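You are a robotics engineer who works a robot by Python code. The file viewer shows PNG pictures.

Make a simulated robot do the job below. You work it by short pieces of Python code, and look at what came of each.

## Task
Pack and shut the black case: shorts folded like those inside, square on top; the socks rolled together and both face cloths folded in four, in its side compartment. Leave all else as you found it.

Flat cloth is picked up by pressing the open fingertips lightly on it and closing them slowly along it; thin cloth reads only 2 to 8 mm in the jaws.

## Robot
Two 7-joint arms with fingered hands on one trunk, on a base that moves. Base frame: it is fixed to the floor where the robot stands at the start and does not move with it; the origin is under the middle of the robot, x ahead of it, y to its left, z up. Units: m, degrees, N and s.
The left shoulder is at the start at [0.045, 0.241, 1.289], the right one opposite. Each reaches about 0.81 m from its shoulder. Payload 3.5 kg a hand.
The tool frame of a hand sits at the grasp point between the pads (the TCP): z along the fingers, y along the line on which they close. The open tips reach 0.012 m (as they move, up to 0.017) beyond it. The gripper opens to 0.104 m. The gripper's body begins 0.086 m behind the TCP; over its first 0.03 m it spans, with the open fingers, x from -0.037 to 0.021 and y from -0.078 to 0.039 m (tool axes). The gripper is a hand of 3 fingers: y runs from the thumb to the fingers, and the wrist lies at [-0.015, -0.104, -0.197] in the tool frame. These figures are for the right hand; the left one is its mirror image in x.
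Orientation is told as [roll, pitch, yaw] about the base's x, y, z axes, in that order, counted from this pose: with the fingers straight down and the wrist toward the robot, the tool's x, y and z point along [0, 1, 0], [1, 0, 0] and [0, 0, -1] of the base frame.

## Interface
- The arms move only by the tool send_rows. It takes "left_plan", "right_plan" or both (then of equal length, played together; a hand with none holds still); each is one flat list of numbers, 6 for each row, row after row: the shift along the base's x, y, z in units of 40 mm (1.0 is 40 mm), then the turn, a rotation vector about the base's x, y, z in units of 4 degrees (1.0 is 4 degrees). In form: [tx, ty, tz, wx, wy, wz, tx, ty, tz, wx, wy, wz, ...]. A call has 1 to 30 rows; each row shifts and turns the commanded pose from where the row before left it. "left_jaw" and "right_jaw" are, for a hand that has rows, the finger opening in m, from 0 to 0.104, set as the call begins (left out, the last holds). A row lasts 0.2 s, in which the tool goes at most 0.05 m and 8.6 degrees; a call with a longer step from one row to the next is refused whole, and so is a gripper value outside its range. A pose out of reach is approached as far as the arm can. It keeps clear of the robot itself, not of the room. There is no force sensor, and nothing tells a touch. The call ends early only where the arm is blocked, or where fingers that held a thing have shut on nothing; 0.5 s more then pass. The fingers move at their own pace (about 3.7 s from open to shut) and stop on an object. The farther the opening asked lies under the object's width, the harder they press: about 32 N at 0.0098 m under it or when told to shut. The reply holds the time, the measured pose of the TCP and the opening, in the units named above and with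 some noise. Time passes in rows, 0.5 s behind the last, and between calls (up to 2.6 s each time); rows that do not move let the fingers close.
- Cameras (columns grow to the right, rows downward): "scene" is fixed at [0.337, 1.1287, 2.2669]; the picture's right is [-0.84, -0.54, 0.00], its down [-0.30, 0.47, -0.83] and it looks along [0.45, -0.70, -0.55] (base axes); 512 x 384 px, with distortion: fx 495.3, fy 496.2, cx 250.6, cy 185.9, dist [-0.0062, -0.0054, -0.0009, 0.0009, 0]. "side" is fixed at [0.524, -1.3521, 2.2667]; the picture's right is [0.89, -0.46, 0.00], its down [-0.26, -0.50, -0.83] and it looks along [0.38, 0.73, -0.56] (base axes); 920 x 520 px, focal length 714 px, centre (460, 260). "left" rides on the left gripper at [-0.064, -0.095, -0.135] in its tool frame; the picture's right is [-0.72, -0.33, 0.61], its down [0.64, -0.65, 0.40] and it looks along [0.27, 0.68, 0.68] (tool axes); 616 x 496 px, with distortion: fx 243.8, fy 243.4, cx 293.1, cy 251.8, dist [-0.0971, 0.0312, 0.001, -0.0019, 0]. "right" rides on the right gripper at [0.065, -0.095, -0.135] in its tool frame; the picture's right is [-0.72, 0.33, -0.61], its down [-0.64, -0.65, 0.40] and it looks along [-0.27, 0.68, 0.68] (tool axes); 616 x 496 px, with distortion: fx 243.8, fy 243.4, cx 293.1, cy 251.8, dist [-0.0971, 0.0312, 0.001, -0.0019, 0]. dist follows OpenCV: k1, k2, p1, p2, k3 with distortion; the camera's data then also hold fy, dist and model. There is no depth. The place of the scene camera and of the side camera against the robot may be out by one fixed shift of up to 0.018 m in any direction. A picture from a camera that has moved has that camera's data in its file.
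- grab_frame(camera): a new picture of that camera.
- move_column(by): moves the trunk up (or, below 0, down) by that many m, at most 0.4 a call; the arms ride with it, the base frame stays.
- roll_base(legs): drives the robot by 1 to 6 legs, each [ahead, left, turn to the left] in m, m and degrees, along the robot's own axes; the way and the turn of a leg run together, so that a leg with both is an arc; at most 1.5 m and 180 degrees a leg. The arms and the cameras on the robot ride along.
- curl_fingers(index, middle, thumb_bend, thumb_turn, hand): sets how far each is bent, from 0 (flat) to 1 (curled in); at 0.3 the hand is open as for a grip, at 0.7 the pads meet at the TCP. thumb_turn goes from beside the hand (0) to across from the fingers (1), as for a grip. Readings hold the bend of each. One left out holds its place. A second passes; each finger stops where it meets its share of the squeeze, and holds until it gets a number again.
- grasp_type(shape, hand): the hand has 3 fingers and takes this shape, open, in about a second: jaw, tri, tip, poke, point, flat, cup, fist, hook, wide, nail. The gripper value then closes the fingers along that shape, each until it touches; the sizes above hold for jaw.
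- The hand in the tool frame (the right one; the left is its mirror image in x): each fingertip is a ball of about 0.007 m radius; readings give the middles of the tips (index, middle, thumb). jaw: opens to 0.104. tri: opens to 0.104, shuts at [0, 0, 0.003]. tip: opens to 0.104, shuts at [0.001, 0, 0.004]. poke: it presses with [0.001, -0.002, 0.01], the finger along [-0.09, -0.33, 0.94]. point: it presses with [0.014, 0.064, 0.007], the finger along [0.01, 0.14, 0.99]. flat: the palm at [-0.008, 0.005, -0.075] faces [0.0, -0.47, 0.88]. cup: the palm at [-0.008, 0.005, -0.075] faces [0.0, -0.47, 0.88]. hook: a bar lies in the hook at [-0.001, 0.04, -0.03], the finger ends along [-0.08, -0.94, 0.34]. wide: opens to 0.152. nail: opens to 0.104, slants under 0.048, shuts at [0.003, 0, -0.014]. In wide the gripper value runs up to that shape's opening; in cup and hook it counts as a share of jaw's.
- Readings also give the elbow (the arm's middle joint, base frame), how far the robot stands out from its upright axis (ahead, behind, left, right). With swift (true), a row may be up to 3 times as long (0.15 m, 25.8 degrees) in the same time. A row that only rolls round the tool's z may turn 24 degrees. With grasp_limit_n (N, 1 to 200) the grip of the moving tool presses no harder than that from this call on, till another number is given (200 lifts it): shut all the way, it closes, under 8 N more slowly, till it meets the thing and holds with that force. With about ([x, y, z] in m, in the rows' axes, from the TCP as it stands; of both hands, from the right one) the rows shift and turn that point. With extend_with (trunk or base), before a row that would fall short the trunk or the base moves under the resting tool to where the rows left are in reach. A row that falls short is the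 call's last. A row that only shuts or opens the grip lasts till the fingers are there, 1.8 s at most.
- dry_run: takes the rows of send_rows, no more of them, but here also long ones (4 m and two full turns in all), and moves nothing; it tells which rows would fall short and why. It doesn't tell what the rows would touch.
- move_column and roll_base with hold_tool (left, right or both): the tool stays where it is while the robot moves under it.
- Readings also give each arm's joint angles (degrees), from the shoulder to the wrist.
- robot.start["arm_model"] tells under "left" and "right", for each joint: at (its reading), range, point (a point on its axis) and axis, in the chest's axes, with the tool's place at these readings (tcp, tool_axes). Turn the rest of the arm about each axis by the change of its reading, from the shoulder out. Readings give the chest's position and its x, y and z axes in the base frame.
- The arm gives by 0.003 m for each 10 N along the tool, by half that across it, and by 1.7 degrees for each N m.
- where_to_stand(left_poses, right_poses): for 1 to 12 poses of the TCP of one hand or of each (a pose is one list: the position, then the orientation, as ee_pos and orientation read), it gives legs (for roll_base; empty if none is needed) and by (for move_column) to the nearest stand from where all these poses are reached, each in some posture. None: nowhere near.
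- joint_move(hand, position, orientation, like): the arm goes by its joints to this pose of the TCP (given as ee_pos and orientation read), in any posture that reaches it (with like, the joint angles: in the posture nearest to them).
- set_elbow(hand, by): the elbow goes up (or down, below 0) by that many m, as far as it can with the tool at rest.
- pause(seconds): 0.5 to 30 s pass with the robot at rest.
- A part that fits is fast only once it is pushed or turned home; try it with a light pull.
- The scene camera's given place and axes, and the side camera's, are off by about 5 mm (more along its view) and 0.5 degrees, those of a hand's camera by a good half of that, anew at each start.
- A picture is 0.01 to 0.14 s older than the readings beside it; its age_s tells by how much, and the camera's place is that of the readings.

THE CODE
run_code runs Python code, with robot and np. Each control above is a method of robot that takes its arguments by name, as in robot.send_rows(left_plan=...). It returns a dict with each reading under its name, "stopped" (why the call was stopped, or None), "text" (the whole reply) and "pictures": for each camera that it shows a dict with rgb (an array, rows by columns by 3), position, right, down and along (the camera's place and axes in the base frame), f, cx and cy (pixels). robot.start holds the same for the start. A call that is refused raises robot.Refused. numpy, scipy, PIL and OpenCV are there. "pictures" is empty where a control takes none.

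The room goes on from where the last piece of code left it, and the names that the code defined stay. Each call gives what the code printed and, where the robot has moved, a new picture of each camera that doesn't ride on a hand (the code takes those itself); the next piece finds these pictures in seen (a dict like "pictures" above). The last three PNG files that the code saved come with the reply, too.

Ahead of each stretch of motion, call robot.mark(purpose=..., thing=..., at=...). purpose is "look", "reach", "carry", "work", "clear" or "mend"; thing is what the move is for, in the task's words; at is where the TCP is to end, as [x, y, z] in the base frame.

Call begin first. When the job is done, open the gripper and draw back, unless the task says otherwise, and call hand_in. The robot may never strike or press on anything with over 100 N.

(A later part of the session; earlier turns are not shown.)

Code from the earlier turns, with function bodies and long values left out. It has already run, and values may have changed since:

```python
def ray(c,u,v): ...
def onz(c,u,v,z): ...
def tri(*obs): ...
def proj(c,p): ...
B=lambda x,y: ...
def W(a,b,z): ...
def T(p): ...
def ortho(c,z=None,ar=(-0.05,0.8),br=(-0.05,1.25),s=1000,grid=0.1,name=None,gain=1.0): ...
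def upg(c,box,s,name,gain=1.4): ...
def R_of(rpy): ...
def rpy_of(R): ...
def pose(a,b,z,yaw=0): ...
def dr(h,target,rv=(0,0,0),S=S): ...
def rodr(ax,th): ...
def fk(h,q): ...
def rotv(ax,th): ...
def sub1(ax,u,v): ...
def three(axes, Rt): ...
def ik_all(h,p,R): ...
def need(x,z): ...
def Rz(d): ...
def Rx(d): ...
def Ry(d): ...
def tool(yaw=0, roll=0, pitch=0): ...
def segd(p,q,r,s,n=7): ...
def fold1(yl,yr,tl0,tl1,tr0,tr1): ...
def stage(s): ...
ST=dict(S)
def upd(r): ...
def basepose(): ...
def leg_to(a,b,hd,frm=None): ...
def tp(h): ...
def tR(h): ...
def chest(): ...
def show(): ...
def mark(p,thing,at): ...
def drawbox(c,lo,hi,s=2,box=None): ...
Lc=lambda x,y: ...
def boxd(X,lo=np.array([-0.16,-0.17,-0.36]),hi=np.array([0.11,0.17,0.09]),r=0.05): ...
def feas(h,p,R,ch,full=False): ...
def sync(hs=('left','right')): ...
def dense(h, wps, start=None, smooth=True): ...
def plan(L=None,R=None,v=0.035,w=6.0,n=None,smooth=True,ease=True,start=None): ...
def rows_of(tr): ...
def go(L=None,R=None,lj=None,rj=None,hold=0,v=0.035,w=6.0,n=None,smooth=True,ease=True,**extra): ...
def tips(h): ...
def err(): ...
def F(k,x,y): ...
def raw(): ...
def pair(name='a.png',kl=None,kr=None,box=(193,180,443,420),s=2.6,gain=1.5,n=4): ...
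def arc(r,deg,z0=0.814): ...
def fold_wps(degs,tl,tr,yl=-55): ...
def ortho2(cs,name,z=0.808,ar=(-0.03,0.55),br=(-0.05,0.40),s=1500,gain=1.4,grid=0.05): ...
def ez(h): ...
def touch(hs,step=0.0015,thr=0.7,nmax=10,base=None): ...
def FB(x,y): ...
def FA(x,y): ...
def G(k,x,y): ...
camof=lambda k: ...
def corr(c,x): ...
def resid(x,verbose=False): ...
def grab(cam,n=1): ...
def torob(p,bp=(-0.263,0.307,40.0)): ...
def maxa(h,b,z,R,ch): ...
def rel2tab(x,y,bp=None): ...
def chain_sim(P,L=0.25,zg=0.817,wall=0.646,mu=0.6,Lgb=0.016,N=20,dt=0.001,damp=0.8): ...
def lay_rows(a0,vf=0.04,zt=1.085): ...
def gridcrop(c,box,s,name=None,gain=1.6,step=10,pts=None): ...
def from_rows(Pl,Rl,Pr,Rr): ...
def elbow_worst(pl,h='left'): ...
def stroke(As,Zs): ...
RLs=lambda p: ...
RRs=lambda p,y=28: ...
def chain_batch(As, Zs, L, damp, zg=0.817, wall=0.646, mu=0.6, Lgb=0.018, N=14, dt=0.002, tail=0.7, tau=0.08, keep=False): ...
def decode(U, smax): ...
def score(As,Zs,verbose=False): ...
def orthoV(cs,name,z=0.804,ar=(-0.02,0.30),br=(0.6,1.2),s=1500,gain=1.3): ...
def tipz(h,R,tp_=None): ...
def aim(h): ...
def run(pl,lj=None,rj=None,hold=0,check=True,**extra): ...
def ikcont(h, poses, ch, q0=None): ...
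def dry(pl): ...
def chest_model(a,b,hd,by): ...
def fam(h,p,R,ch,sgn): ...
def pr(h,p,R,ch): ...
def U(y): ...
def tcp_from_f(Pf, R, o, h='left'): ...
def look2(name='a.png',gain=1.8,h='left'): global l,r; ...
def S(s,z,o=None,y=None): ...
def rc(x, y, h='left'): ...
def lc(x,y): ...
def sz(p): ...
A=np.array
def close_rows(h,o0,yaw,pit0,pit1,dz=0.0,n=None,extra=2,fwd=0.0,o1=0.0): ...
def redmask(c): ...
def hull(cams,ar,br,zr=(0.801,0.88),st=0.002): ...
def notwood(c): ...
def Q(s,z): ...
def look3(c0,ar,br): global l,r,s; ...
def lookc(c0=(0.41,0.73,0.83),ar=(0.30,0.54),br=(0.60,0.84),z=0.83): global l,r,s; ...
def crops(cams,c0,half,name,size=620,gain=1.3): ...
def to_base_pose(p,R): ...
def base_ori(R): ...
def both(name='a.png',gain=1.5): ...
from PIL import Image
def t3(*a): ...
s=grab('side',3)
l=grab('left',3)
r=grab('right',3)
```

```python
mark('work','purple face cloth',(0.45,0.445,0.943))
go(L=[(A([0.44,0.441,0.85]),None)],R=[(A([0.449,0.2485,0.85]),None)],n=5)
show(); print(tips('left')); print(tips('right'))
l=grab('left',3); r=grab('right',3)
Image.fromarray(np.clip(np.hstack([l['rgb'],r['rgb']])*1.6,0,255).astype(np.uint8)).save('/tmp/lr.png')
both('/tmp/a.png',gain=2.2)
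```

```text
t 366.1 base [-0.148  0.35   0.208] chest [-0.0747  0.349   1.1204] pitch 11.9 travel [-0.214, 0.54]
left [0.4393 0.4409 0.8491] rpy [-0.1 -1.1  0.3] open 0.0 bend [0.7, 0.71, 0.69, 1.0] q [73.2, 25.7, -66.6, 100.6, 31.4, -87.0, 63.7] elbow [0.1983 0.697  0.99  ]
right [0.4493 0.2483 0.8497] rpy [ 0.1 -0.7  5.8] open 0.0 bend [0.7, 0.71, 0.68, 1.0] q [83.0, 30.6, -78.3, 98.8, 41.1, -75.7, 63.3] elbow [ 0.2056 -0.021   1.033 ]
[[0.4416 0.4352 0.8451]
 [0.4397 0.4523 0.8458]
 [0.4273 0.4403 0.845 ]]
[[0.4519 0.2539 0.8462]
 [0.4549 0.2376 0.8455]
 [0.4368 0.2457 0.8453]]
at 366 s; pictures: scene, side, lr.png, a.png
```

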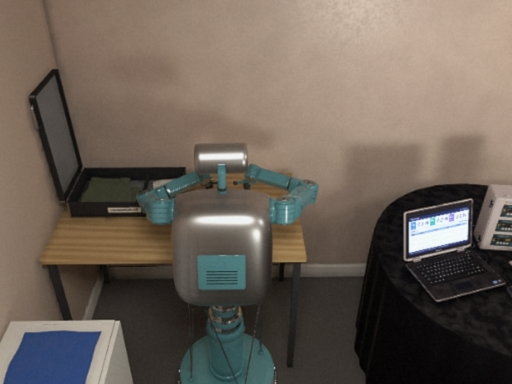

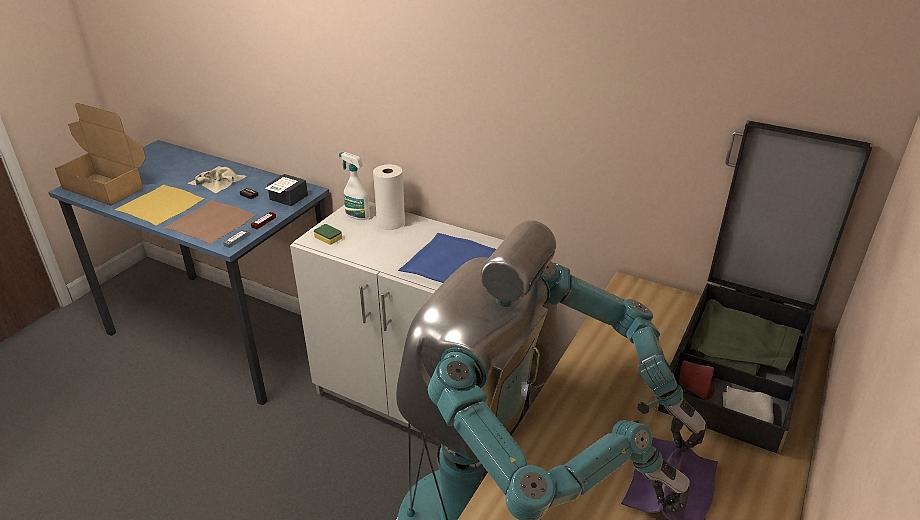

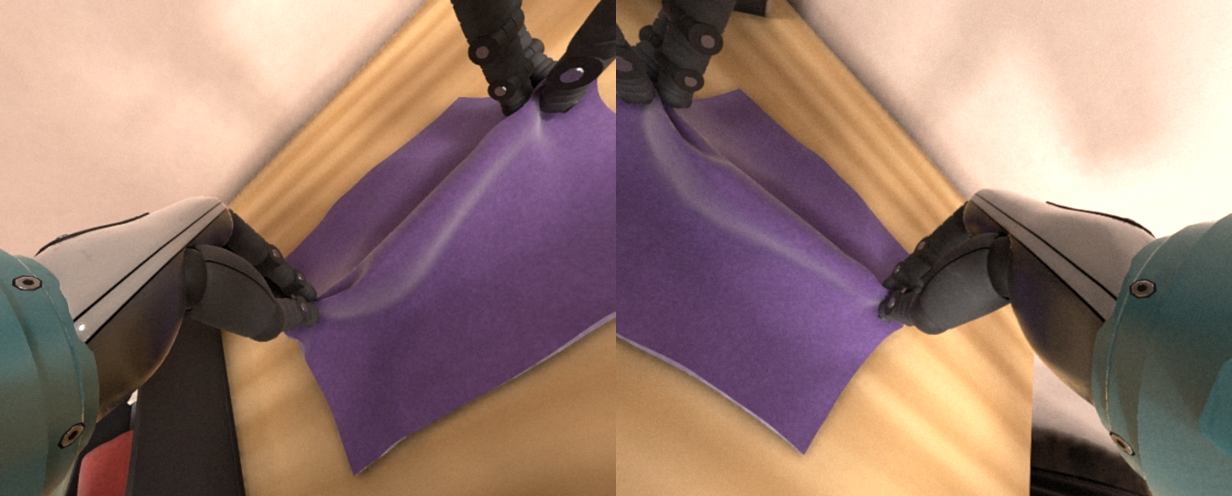

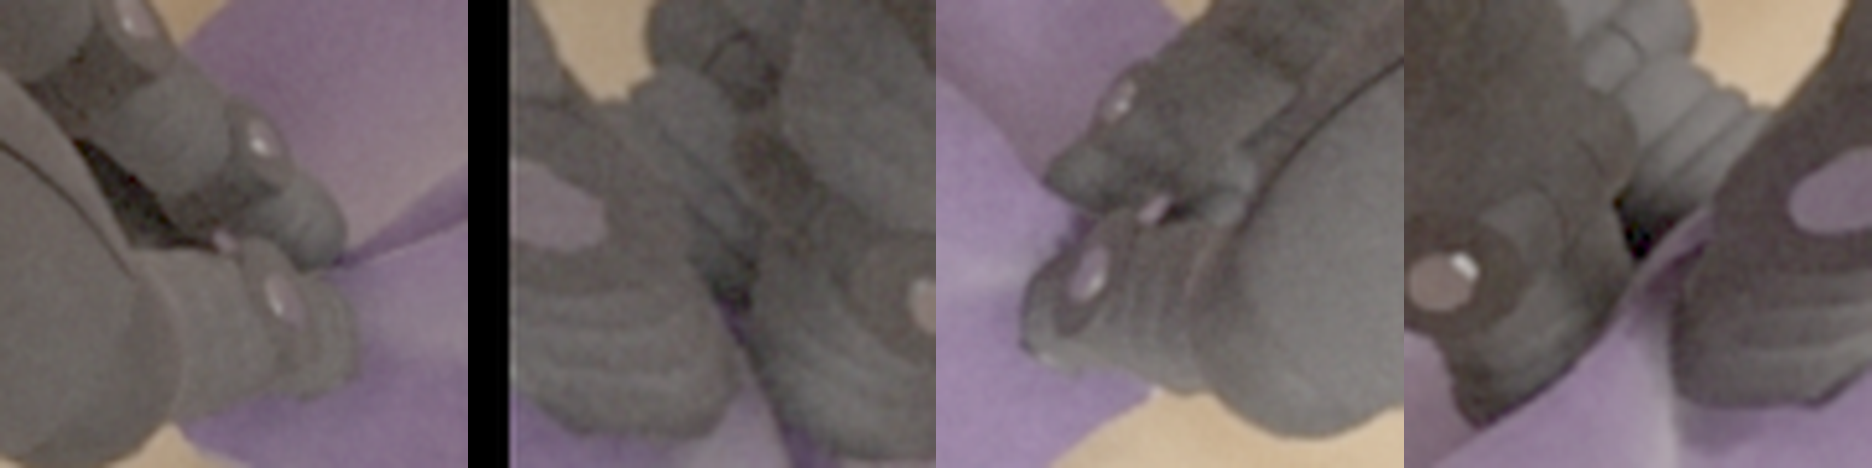

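```python
go(L=[(A([0.452,0.448,0.905]),tool(-1,0,-5)),(A([0.492,0.472,0.945]),tool(-3,0,-14))],R=[(A([0.457,0.253,0.905]),tool(5,0,-5)),(A([0.492,0.2765,0.945]),tool(3,0,-14))],v=0.018,hold=2)
show(); print(tips('left')); print(tips('right'))
l=grab('left',3); r=grab('right',3); s=grab('side',3)
Image.fromarray(np.clip(np.hstack([l['rgb'],r['rgb']])*1.6,0,255).astype(np.uint8)).save('/tmp/lr.png')
gridcrop(s,(630,400,770,520),7,name='/tmp/b.png',gain=2.0,step=10)
```

```text
t 368.3 base [-0.148  0.35   0.208] chest [-0.075   0.3491  1.1208] pitch 11.9 travel [-0.214, 0.54]
left [0.4917 0.4725 0.9441] rpy [  0.1 -13.9  -2.9] open 0.0 bend [0.7, 0.71, 0.69, 1.0] q [80.2, 30.7, -62.4, 101.9, 30.8, -81.3, 56.9] elbow [0.2024 0.7218 1.028 ]
right [0.4925 0.2762 0.944 ] rpy [  0.1 -13.7   2.9] open 0.0 bend [0.7, 0.71, 0.69, 1.0] q [90.3, 25.4, -76.0, 97.5, 34.2, -79.3, 67.4] elbow [0.2246 0.0048 1.066 ]
[[0.494  0.4658 0.9403]
 [0.4935 0.4838 0.941 ]
 [0.4821 0.4718 0.9374]]
[[0.4961 0.2817 0.9413]
 [0.4985 0.2652 0.941 ]
 [0.482  0.2761 0.9382]]
at 369 s; pictures: scene, side, lr.png, b.png
```

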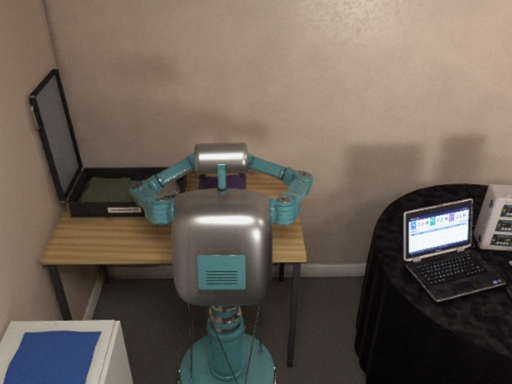

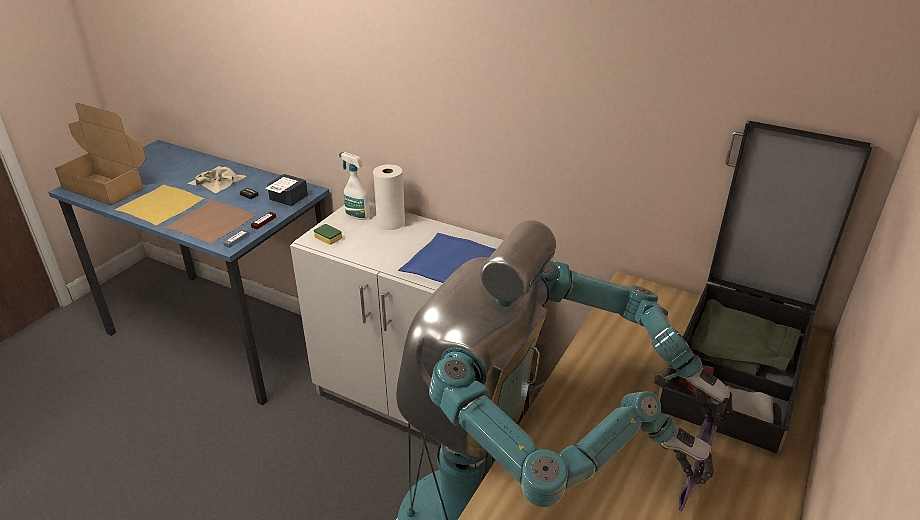

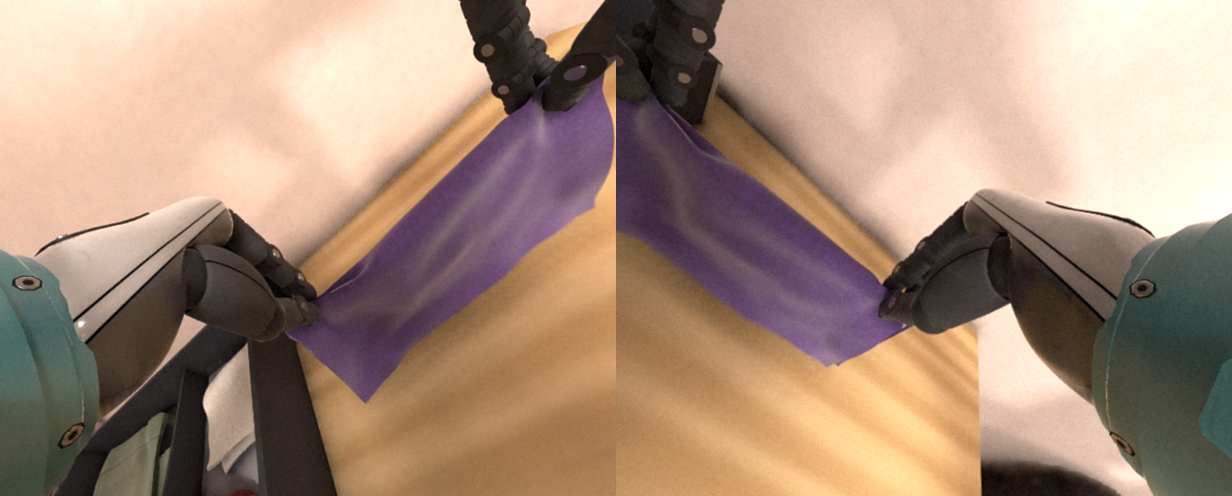

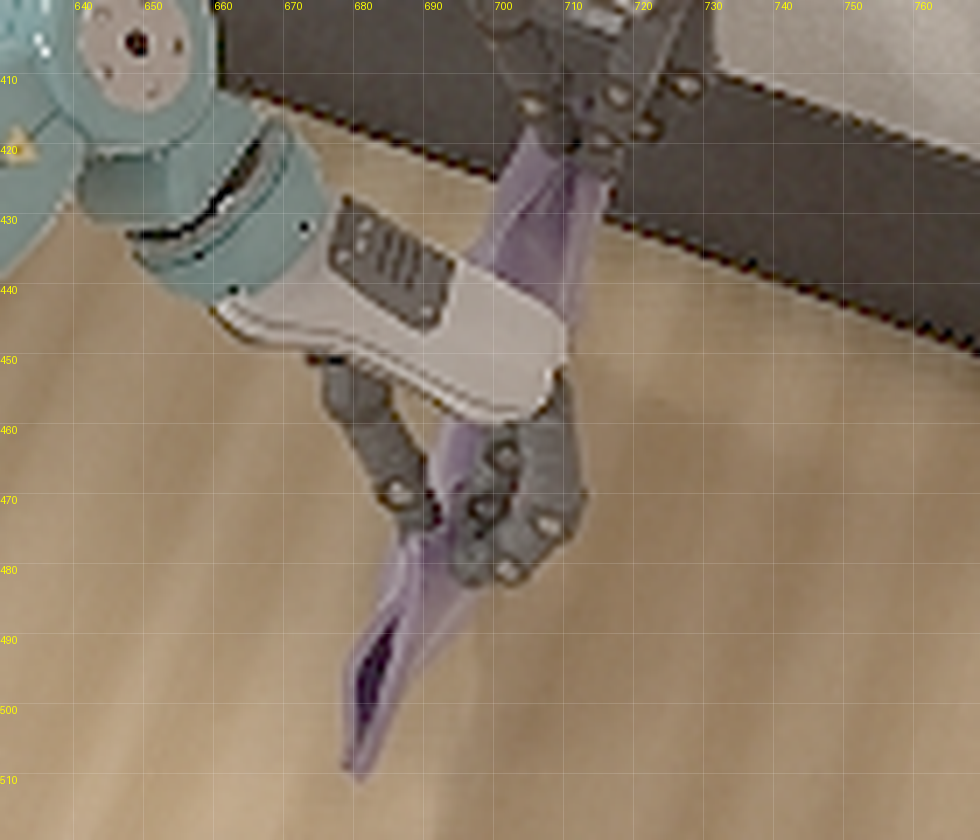

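```python
wp=[(-0.014,0.917,-20),(-0.046,0.895,-24),(-0.09,0.862,-27),(-0.128,0.834,-28),(-0.148,0.824,-28)]
Lw=[(A([0.492+da,0.472,z]),tool(-3,0,p)) for da,z,p in wp]
Rw=[(A([0.492+da,0.2765,z]),tool(3,0,p)) for da,z,p in wp]
p_=plan(L=Lw,R=Rw,v=0.018,w=5); d=dry(p_); print(d)
mark('work','purple face cloth',(0.344,0.472,0.824))
run(p_)
show(); print(tips('left')); print(tips('right'))
l=grab('left',3); r=grab('right',3); s=grab('side',3)
Image.fromarray(np.clip(np.hstack([l['rgb'],r['rgb']])*1.6,0,255).astype(np.uint8)).save('/tmp/lr.png')
ortho2([s],'/tmp/a.png',z=0.808,ar=(0.28,0.55),br=(0.2,0.6),s=2200,gain=1.8)
```

```text
every row is in reach
t 373.4 base [-0.148  0.35   0.208] chest [-0.0748  0.3491  1.1203] pitch 11.9 travel [-0.214, 0.54]
left [0.3433 0.4721 0.8233] rpy [ -0.2 -27.7  -2.9] open 0.0 bend [0.7, 0.71, 0.69, 1.0] q [52.4, 42.2, -77.3, 132.3, -14.9, -84.2, 80.0] elbow [0.1071 0.7715 0.936 ]
right [0.3439 0.2761 0.8236] rpy [  0.  -27.6   2.9] open 0.0 bend [0.7, 0.71, 0.69, 1.0] q [69.0, 32.2, -94.8, 127.7, -10.2, -93.4, 91.8] elbow [ 0.1707 -0.027   0.967 ]
[[0.3463 0.4653 0.8203]
 [0.3458 0.4833 0.8205]
 [0.3355 0.4712 0.8145]]
[[0.348  0.2816 0.8219]
 [0.35   0.2659 0.8224]
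 [0.335  0.2761 0.8155]]
at 373 s; pictures: scene, side, lr.png, a.png
```

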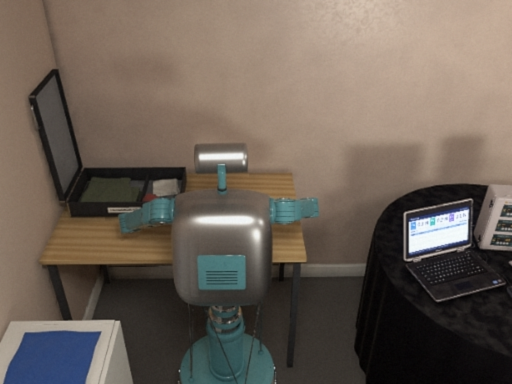

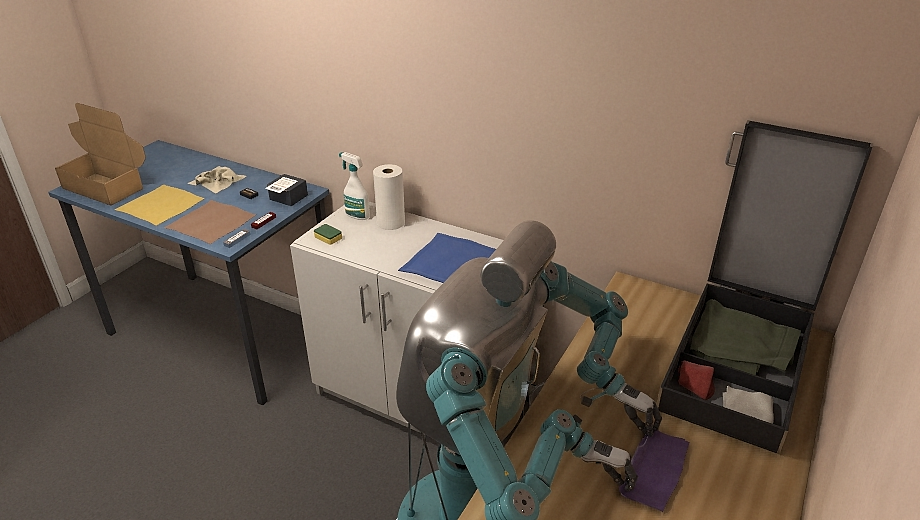

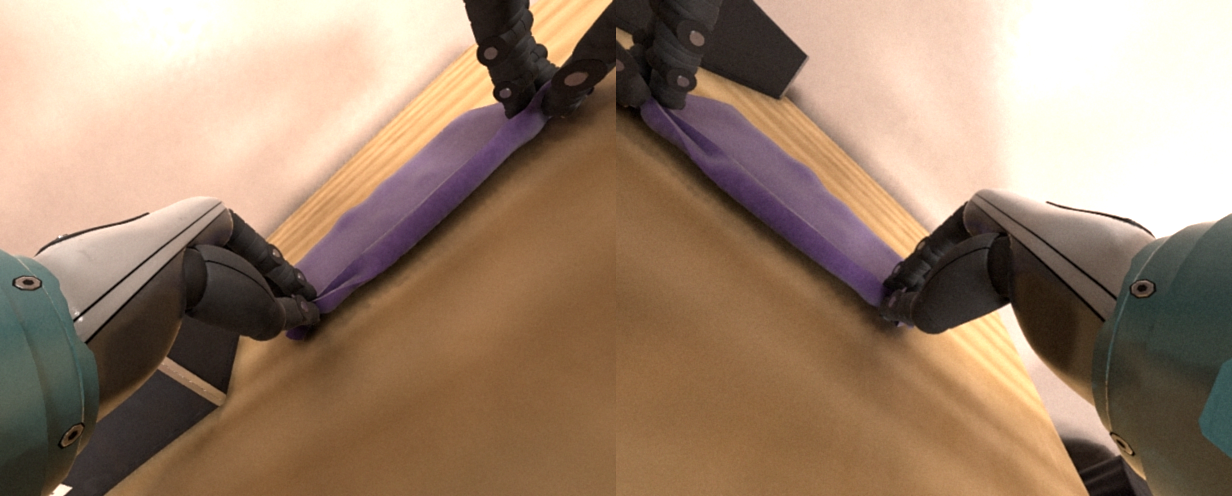

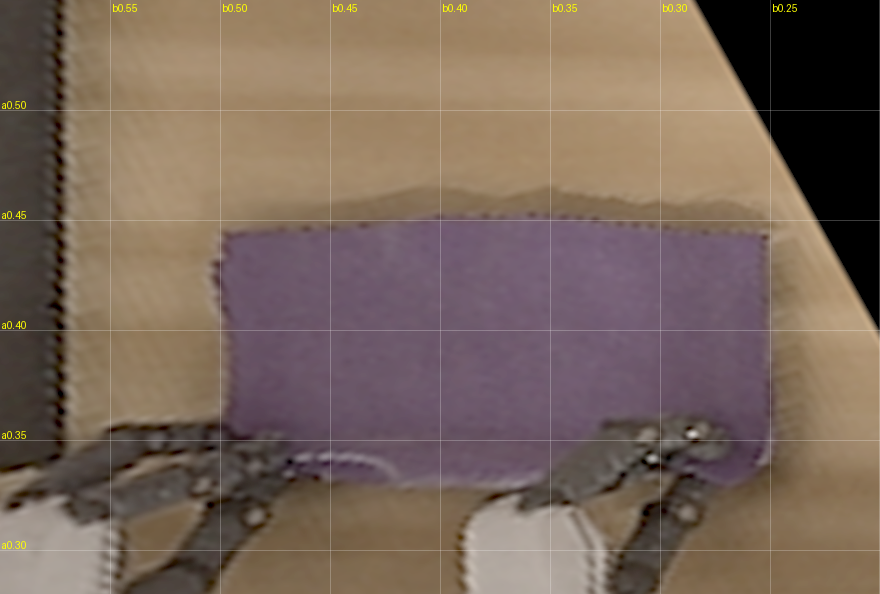

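```python
mark('clear','purple face cloth',(0.335,0.472,0.855))
go(L=[(A([0.343,0.472,0.829]),tool(-3,0,-20))],R=[(A([0.343,0.2765,0.829]),tool(3,0,-20))],n=6,lj=0.05,rj=0.05)
print(ST['left_opening'],ST['right_opening'])
go(L=[(A([0.337,0.471,0.858]),tool(-7,0,-18))],R=[(A([0.337,0.272,0.858]),tool(3,0,-18))],n=3)
show()
l=grab('left',3); r=grab('right',3); s=grab('side',3)
Image.fromarray(np.clip(np.hstack([l['rgb'],r['rgb']])*1.6,0,255).astype(np.uint8)).save('/tmp/lr.png')
ortho2([s],'/tmp/a.png',z=0.808,ar=(0.28,0.55),br=(0.2,0.6),s=2200,gain=1.8)
```

```text
0.0502 0.0502
t 376.3 base [-0.148  0.35   0.208] chest [-0.0747  0.3491  1.1198] pitch 11.9 travel [-0.214, 0.54]
left [0.3361 0.4711 0.8572] rpy [ -0.2 -18.   -6.8] open 0.0502 bend [0.51, 0.51, 0.5, 1.0] q [60.3, 43.3, -71.0, 136.5, 8.0, -87.6, 72.8] elbow [0.1284 0.7768 0.964 ]
right [0.3371 0.2718 0.857 ] rpy [  0.2 -18.    2.8] open 0.0502 bend [0.51, 0.51, 0.5, 1.0] q [73.5, 32.9, -85.6, 131.7, 9.2, -96.8, 86.2] elbow [ 0.1824 -0.031   0.99  ]
at 376 s; pictures: scene, side, lr.png, a.png
```

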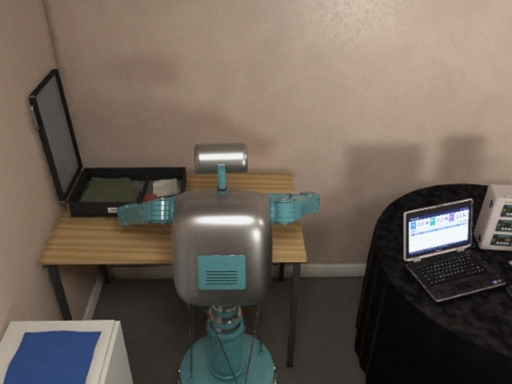

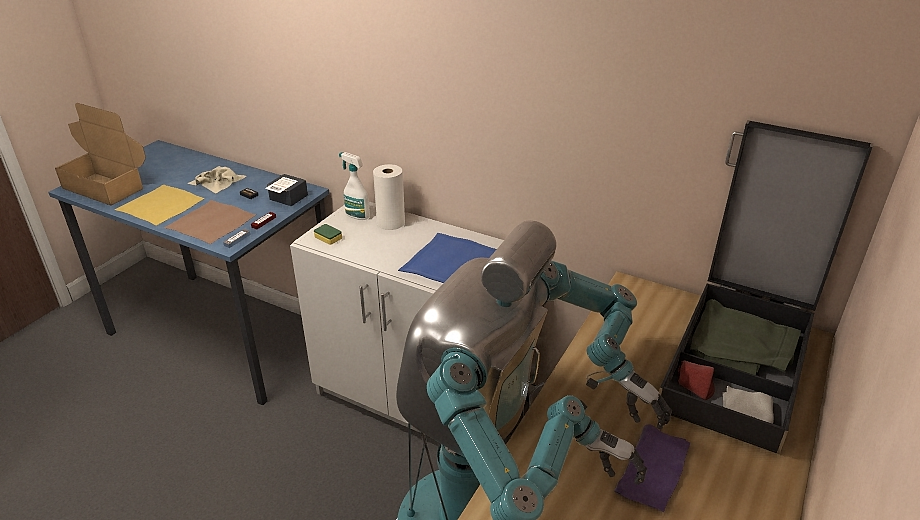

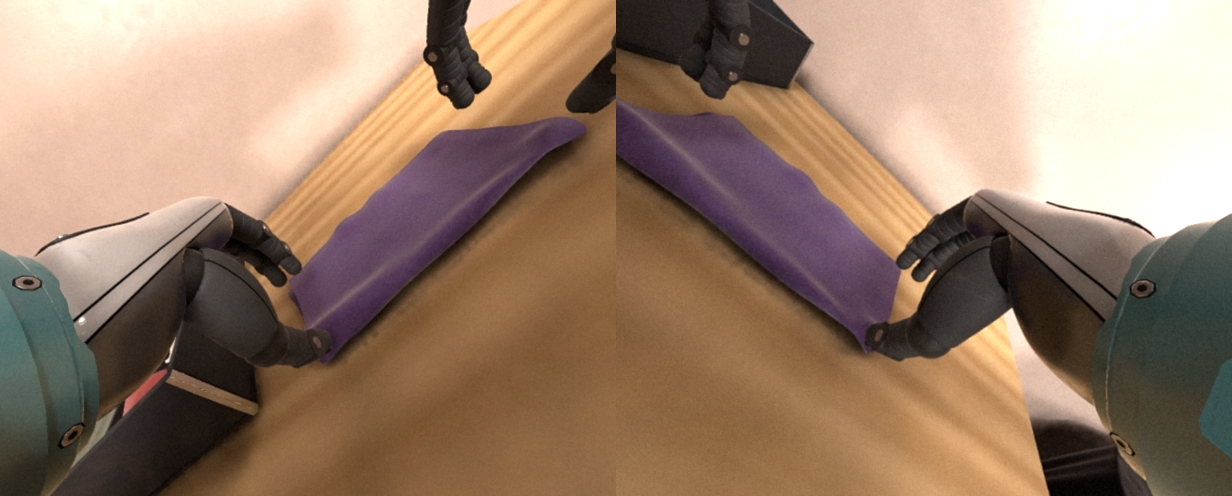

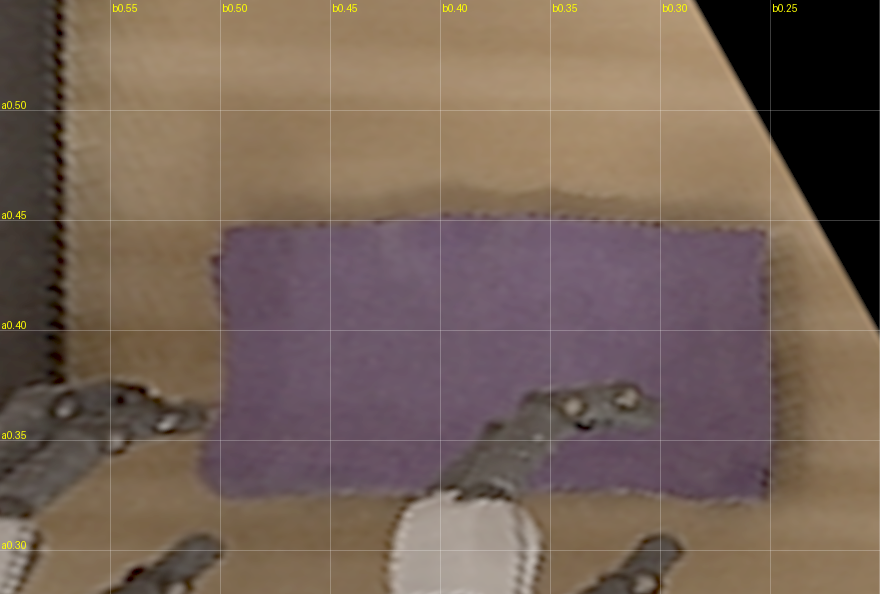

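```python
pl=plan(L=[(A([0.343,0.465,0.875]),tool(-22,0,-14)),(A([0.365,0.425,0.875]),tool(-58,0,-6)),(A([0.385,0.376,0.845]),tool(-90,0,-1))],
        R=[(A([0.33,0.225,0.895]),tool(6,0,-18)),(A([0.315,0.15,0.935]),tool(14,0,-18)),(A([0.30,0.09,0.95]),tool(22,0,-18))],v=0.035,w=7.0)
d=dry(pl); print(d)
mark('reach','purple face cloth',(0.385,0.376,0.845))
run(pl,lj=0.05,rj=0.05)
show()
s=grab('side',3); l=grab('left',3); r=grab('right',3)
Image.fromarray(np.clip(np.hstack([l['rgb'],r['rgb']])*1.4,0,255).astype(np.uint8)).save('/tmp/lr.png')
ortho2([s,l,r],'/tmp/a.png',z=0.808,ar=(0.27,0.50),br=(0.22,0.54),s=1800,gain=1.7)
```

```text
right hand would fall short: row 6, 7, 8, 9, 10, 12 (row 6: joint 4 at its end (1 is at the shoulder); short by 0.009 m and 1.0 degrees; the last pose is in reach with the trunk moved by 0.05 m)
NOT RUN: right hand would fall short: row 6, 7, 8, 9, 10, 12 (row 6: joint 4 at its end (1 is at the shoulder); short by 0.009 m and 1.0 degrees; the last pose is in reach with the trunk moved by 0.05 m)
Traceback (most recent call last):
  File "code192", line 5, in <module>
    run(pl,lj=0.05,rj=0.05)
    ~~~^^^^^^^^^^^^^^^^^^^^
  File "code71", line 4, in run
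    r=_run(pl,lj,rj,hold,check,**extra)
  File "code19", line 40, in run
    if 'short' in t: print('NOT RUN:',t); raise RuntimeError('reach')
                                          ^^^^^^^^^^^^^^^^^^^^^^^^^^^
RuntimeError: reach
at 376 s; pictures: scene, side
```

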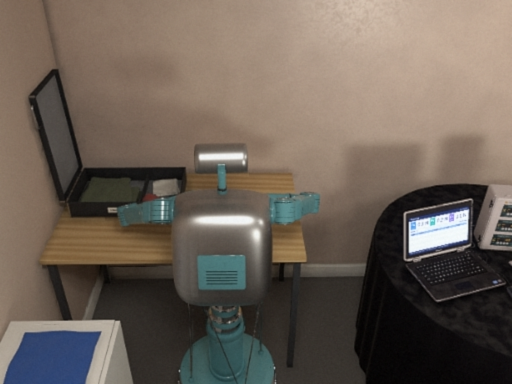

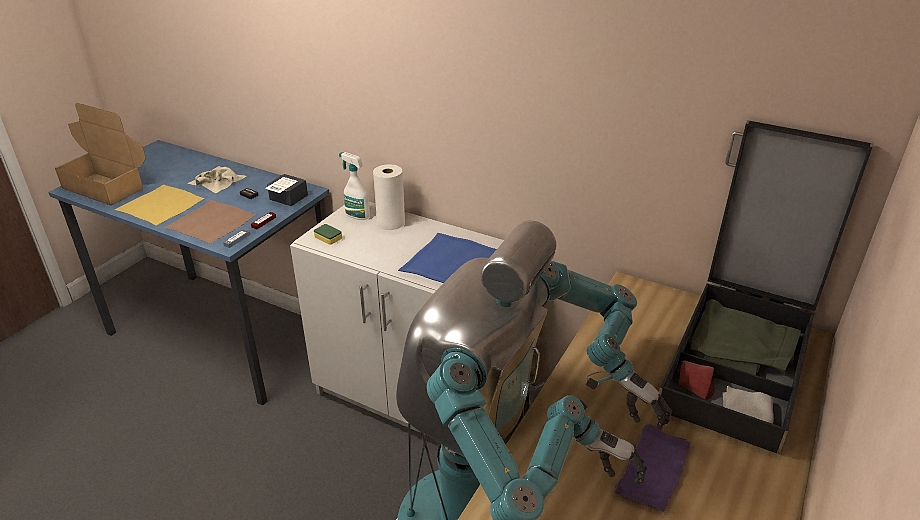

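```python
pl=plan(L=[(A([0.343,0.465,0.875]),tool(-22,0,-14)),(A([0.365,0.425,0.875]),tool(-58,0,-6)),(A([0.385,0.376,0.845]),tool(-90,0,-1))],
        R=[(A([0.34,0.225,0.885]),tool(6,0,-15)),(A([0.345,0.16,0.91]),tool(14,0,-11)),(A([0.35,0.11,0.92]),tool(22,0,-8))],v=0.035,w=7.0)
mark('reach','purple face cloth',(0.385,0.376,0.845))
run(pl,lj=0.05,rj=0.05)
show()
s=grab('side',3); l=grab('left',3); r=grab('right',3)
Image.fromarray(np.clip(np.hstack([l['rgb'],r['rgb']])*1.4,0,255).astype(np.uint8)).save('/tmp/lr.png')
ortho2([s,l,r],'/tmp/a.png',z=0.808,ar=(0.27,0.50),br=(0.22,0.54),s=1800,gain=1.7)
```

```text
t 379.8 base [-0.148  0.35   0.208] chest [-0.0751  0.3492  1.1213] pitch 11.8 travel [-0.214, 0.54]
left [0.384  0.3769 0.8438] rpy [  0.   -0.9 -89.7] open 0.0498 bend [0.51, 0.51, 0.5, 1.0] q [81.7, 25.4, -73.9, 82.9, 94.4, -64.2, -40.1] elbow [0.2142 0.6939 1.027 ]
right [0.3507 0.11   0.9198] rpy [-0.1 -7.8 21.6] open 0.0502 bend [0.51, 0.51, 0.5, 1.0] q [83.2, 72.0, -72.6, 130.2, 56.4, -58.0, 43.2] elbow [ 0.0603 -0.17    1.087 ]
at 380 s; pictures: scene, side, lr.png, a.png
```

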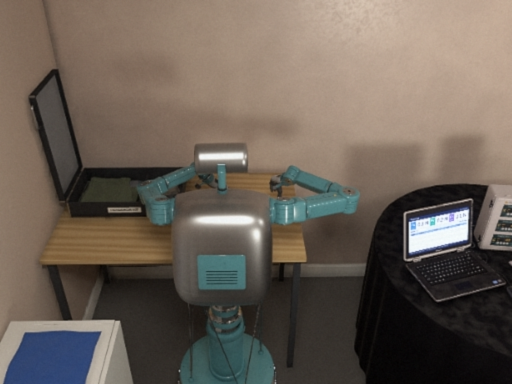

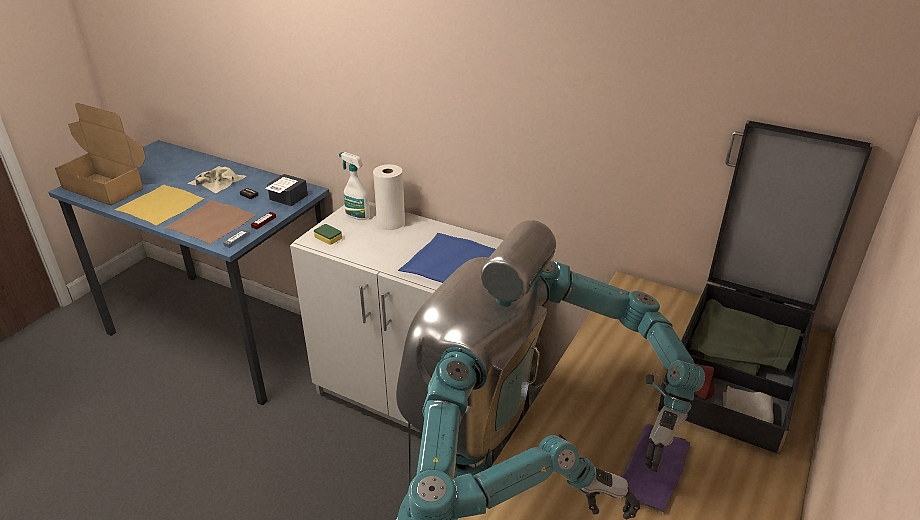

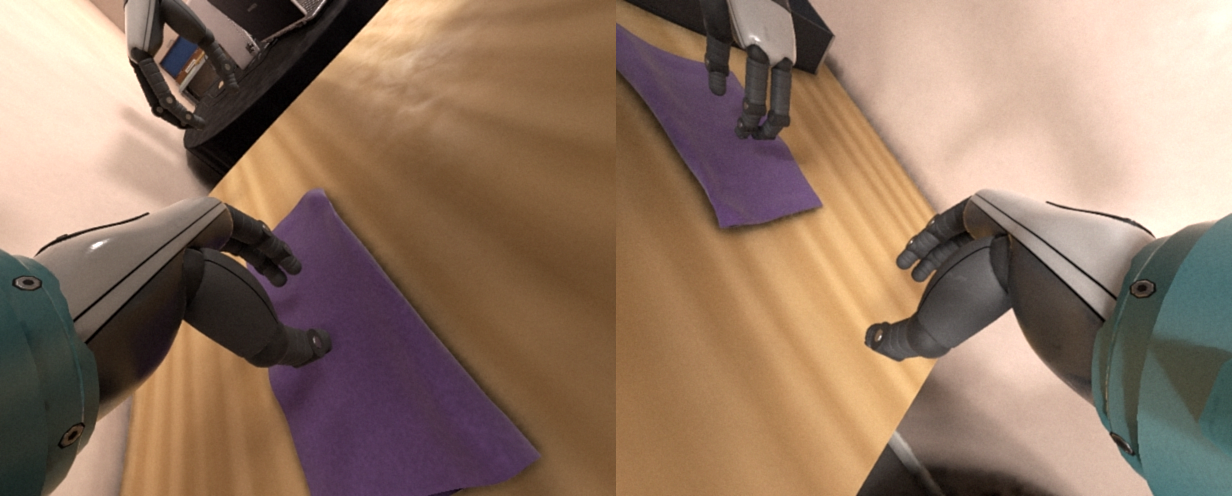

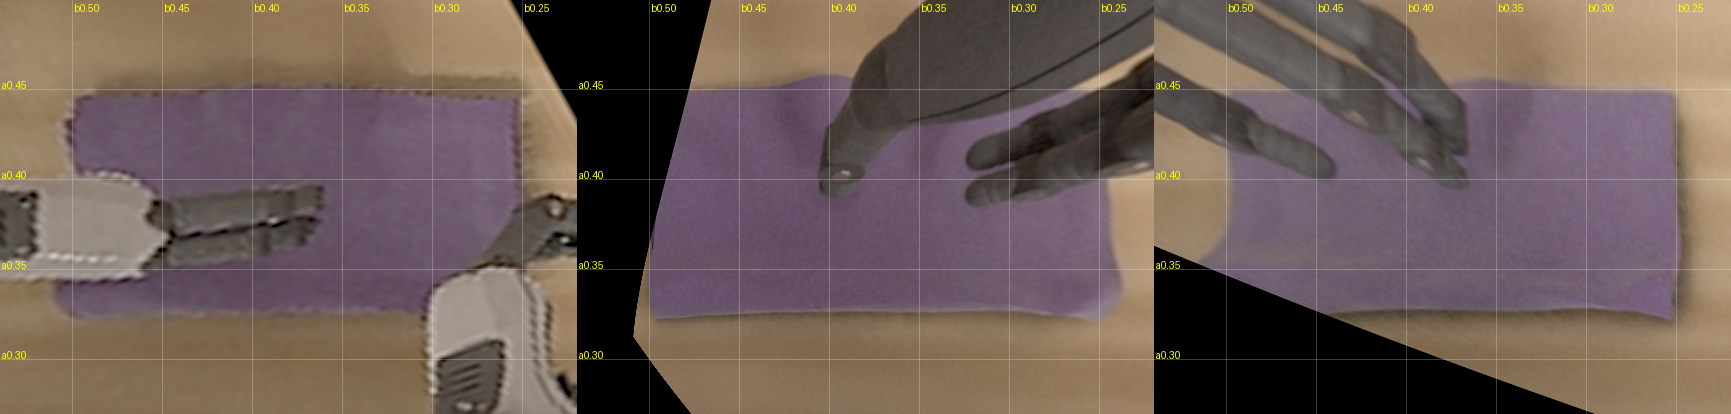

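```python
mark('reach','purple face cloth',(0.386,0.3742,0.8155))
go(L=[(A([0.386,0.3742,0.8215]),tool(-90,0,-1)),(A([0.386,0.3742,0.8153]),tool(-90,0,-1))],n=5)
print(tips('left'), ez('left'))
if ez('left')>0.6:
    mark('work','purple face cloth',(0.386,0.3742,0.8155))
    go(L=[(A([0.386,0.3742,0.8153]),tool(-90,0,-1))],n=10,lj=0.0,grasp_limit_n=14)
show(); print(tips('left'), ez('left'))
l=grab('left',3); r=grab('right',3); s=grab('side',3)
gridcrop(l,(180,160,480,460),3,name='/tmp/a.png',gain=2.0,step=20)
ortho2([s,l,r],'/tmp/b.png',z=0.808,ar=(0.27,0.50),br=(0.22,0.54),s=1800,gain=1.7)
gridcrop(r,(0,20,240,240),4,name='/tmp/c.png',gain=2.0,step=20)
```

```text
[[0.3799 0.3427 0.8136]
 [0.397  0.3428 0.8134]
 [0.3854 0.4073 0.8124]] 1.3000000000000789
t 385.8 base [-0.148  0.35   0.208] chest [-0.0755  0.3489  1.1213] pitch 11.8 travel [-0.214, 0.54]
left [0.3862 0.3736 0.8177] rpy [  0.1  -1.1 -89.7] open 0.0 bend [0.7, 0.71, 0.64, 1.0] q [79.0, 24.2, -74.3, 80.4, 93.1, -62.2, -42.5] elbow [0.2118 0.6883 1.013 ]
right [0.3502 0.1101 0.9197] rpy [-0.1 -7.8 21.6] open 0.0502 bend [0.51, 0.51, 0.5, 1.0] q [83.1, 72.0, -72.6, 130.2, 56.3, -58.1, 43.3] elbow [ 0.0603 -0.17    1.087 ]
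[[0.375  0.3741 0.8151]
 [0.3971 0.3711 0.8128]
 [0.3865 0.3924 0.8128]] 2.3999999999999577
at 386 s; pictures: scene, side, a.png, b.png, c.png
```

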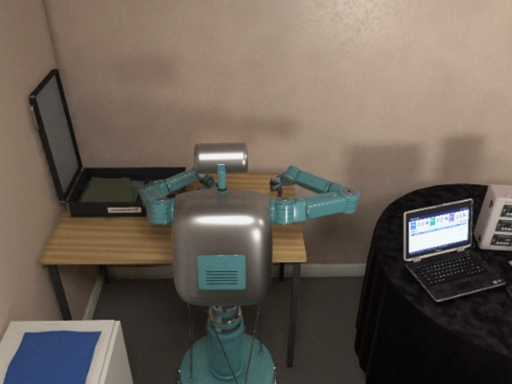

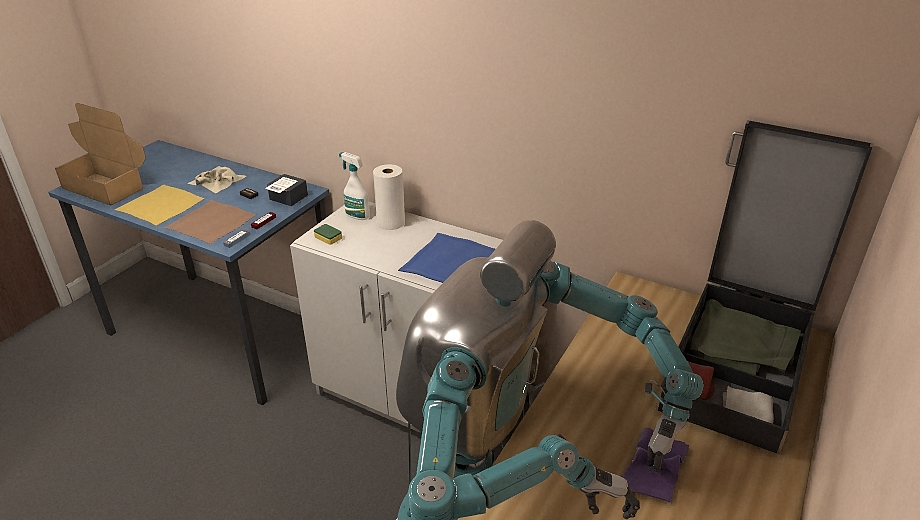

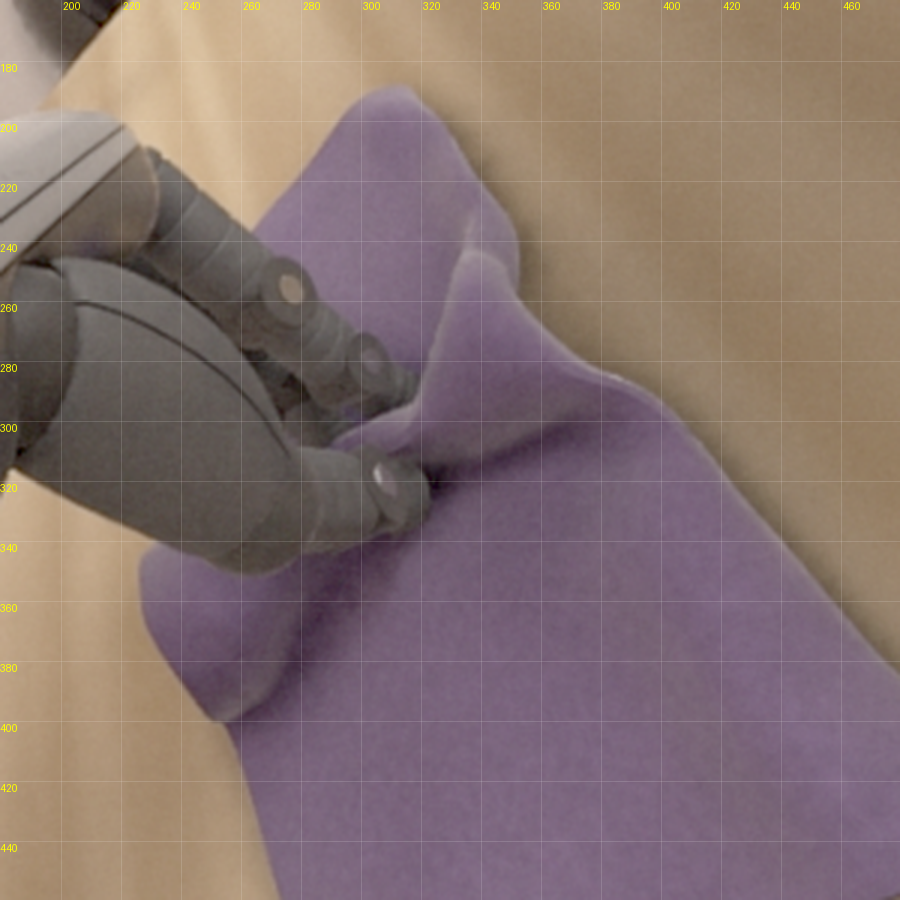

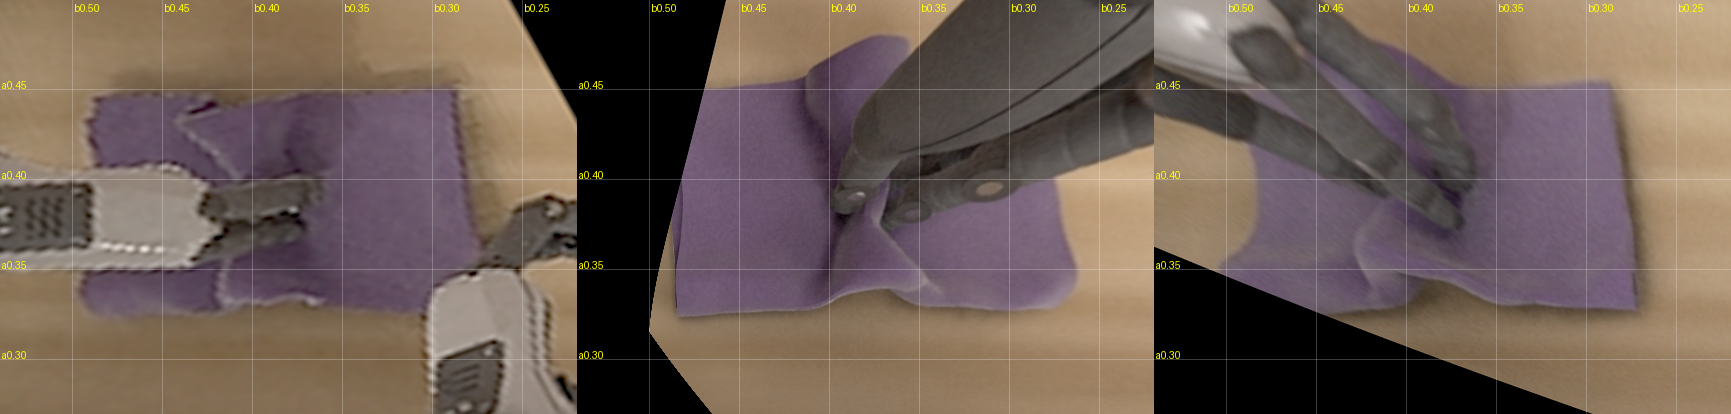

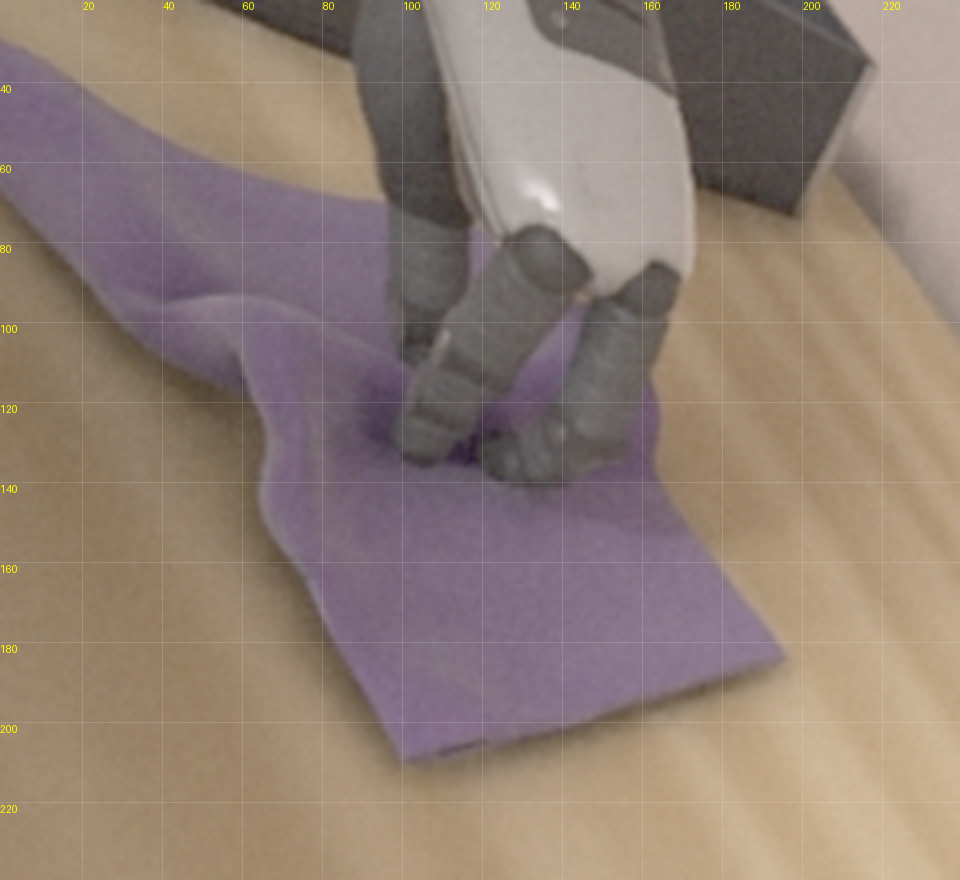

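```python
mark('work','purple face cloth',(0.388,0.376,0.95))
go(L=[(A([0.386,0.3745,0.885]),tool(-90,0,-1)),(A([0.388,0.378,0.95]),tool(-90,0,-1))],n=11)
show(); print(tips('left'))
l=grab('left',3); r=grab('right',3); s=grab('side',3)
gridcrop(l,(180,160,480,460),3,name='/tmp/a.png',gain=2.0,step=20)
gridcrop(s,(600,390,730,520),7,name='/tmp/b.png',gain=2.0,step=10)
gridcrop(r,(0,0,260,220),4,name='/tmp/c.png',gain=2.0,step=20)
```

```text
t 388.4 base [-0.148  0.35   0.208] chest [-0.0748  0.3491  1.1205] pitch 11.9 travel [-0.214, 0.54]
left [0.3876 0.3784 0.9491] rpy [  0.   -0.9 -89.7] open 0.0 bend [0.7, 0.71, 0.64, 1.0] q [92.6, 25.3, -70.3, 83.9, 100.7, -72.8, -34.4] elbow [0.2264 0.6944 1.08  ]
right [0.3506 0.1091 0.9192] rpy [-0.1 -7.7 21.6] open 0.0502 bend [0.51, 0.51, 0.5, 1.0] q [83.2, 72.2, -72.5, 130.2, 56.5, -58.0, 43.1] elbow [ 0.0603 -0.17    1.087 ]
[[0.3764 0.3789 0.9465]
 [0.3987 0.3752 0.9442]
 [0.3879 0.3972 0.9443]]
at 389 s; pictures: scene, side, a.png, b.png, c.png
```

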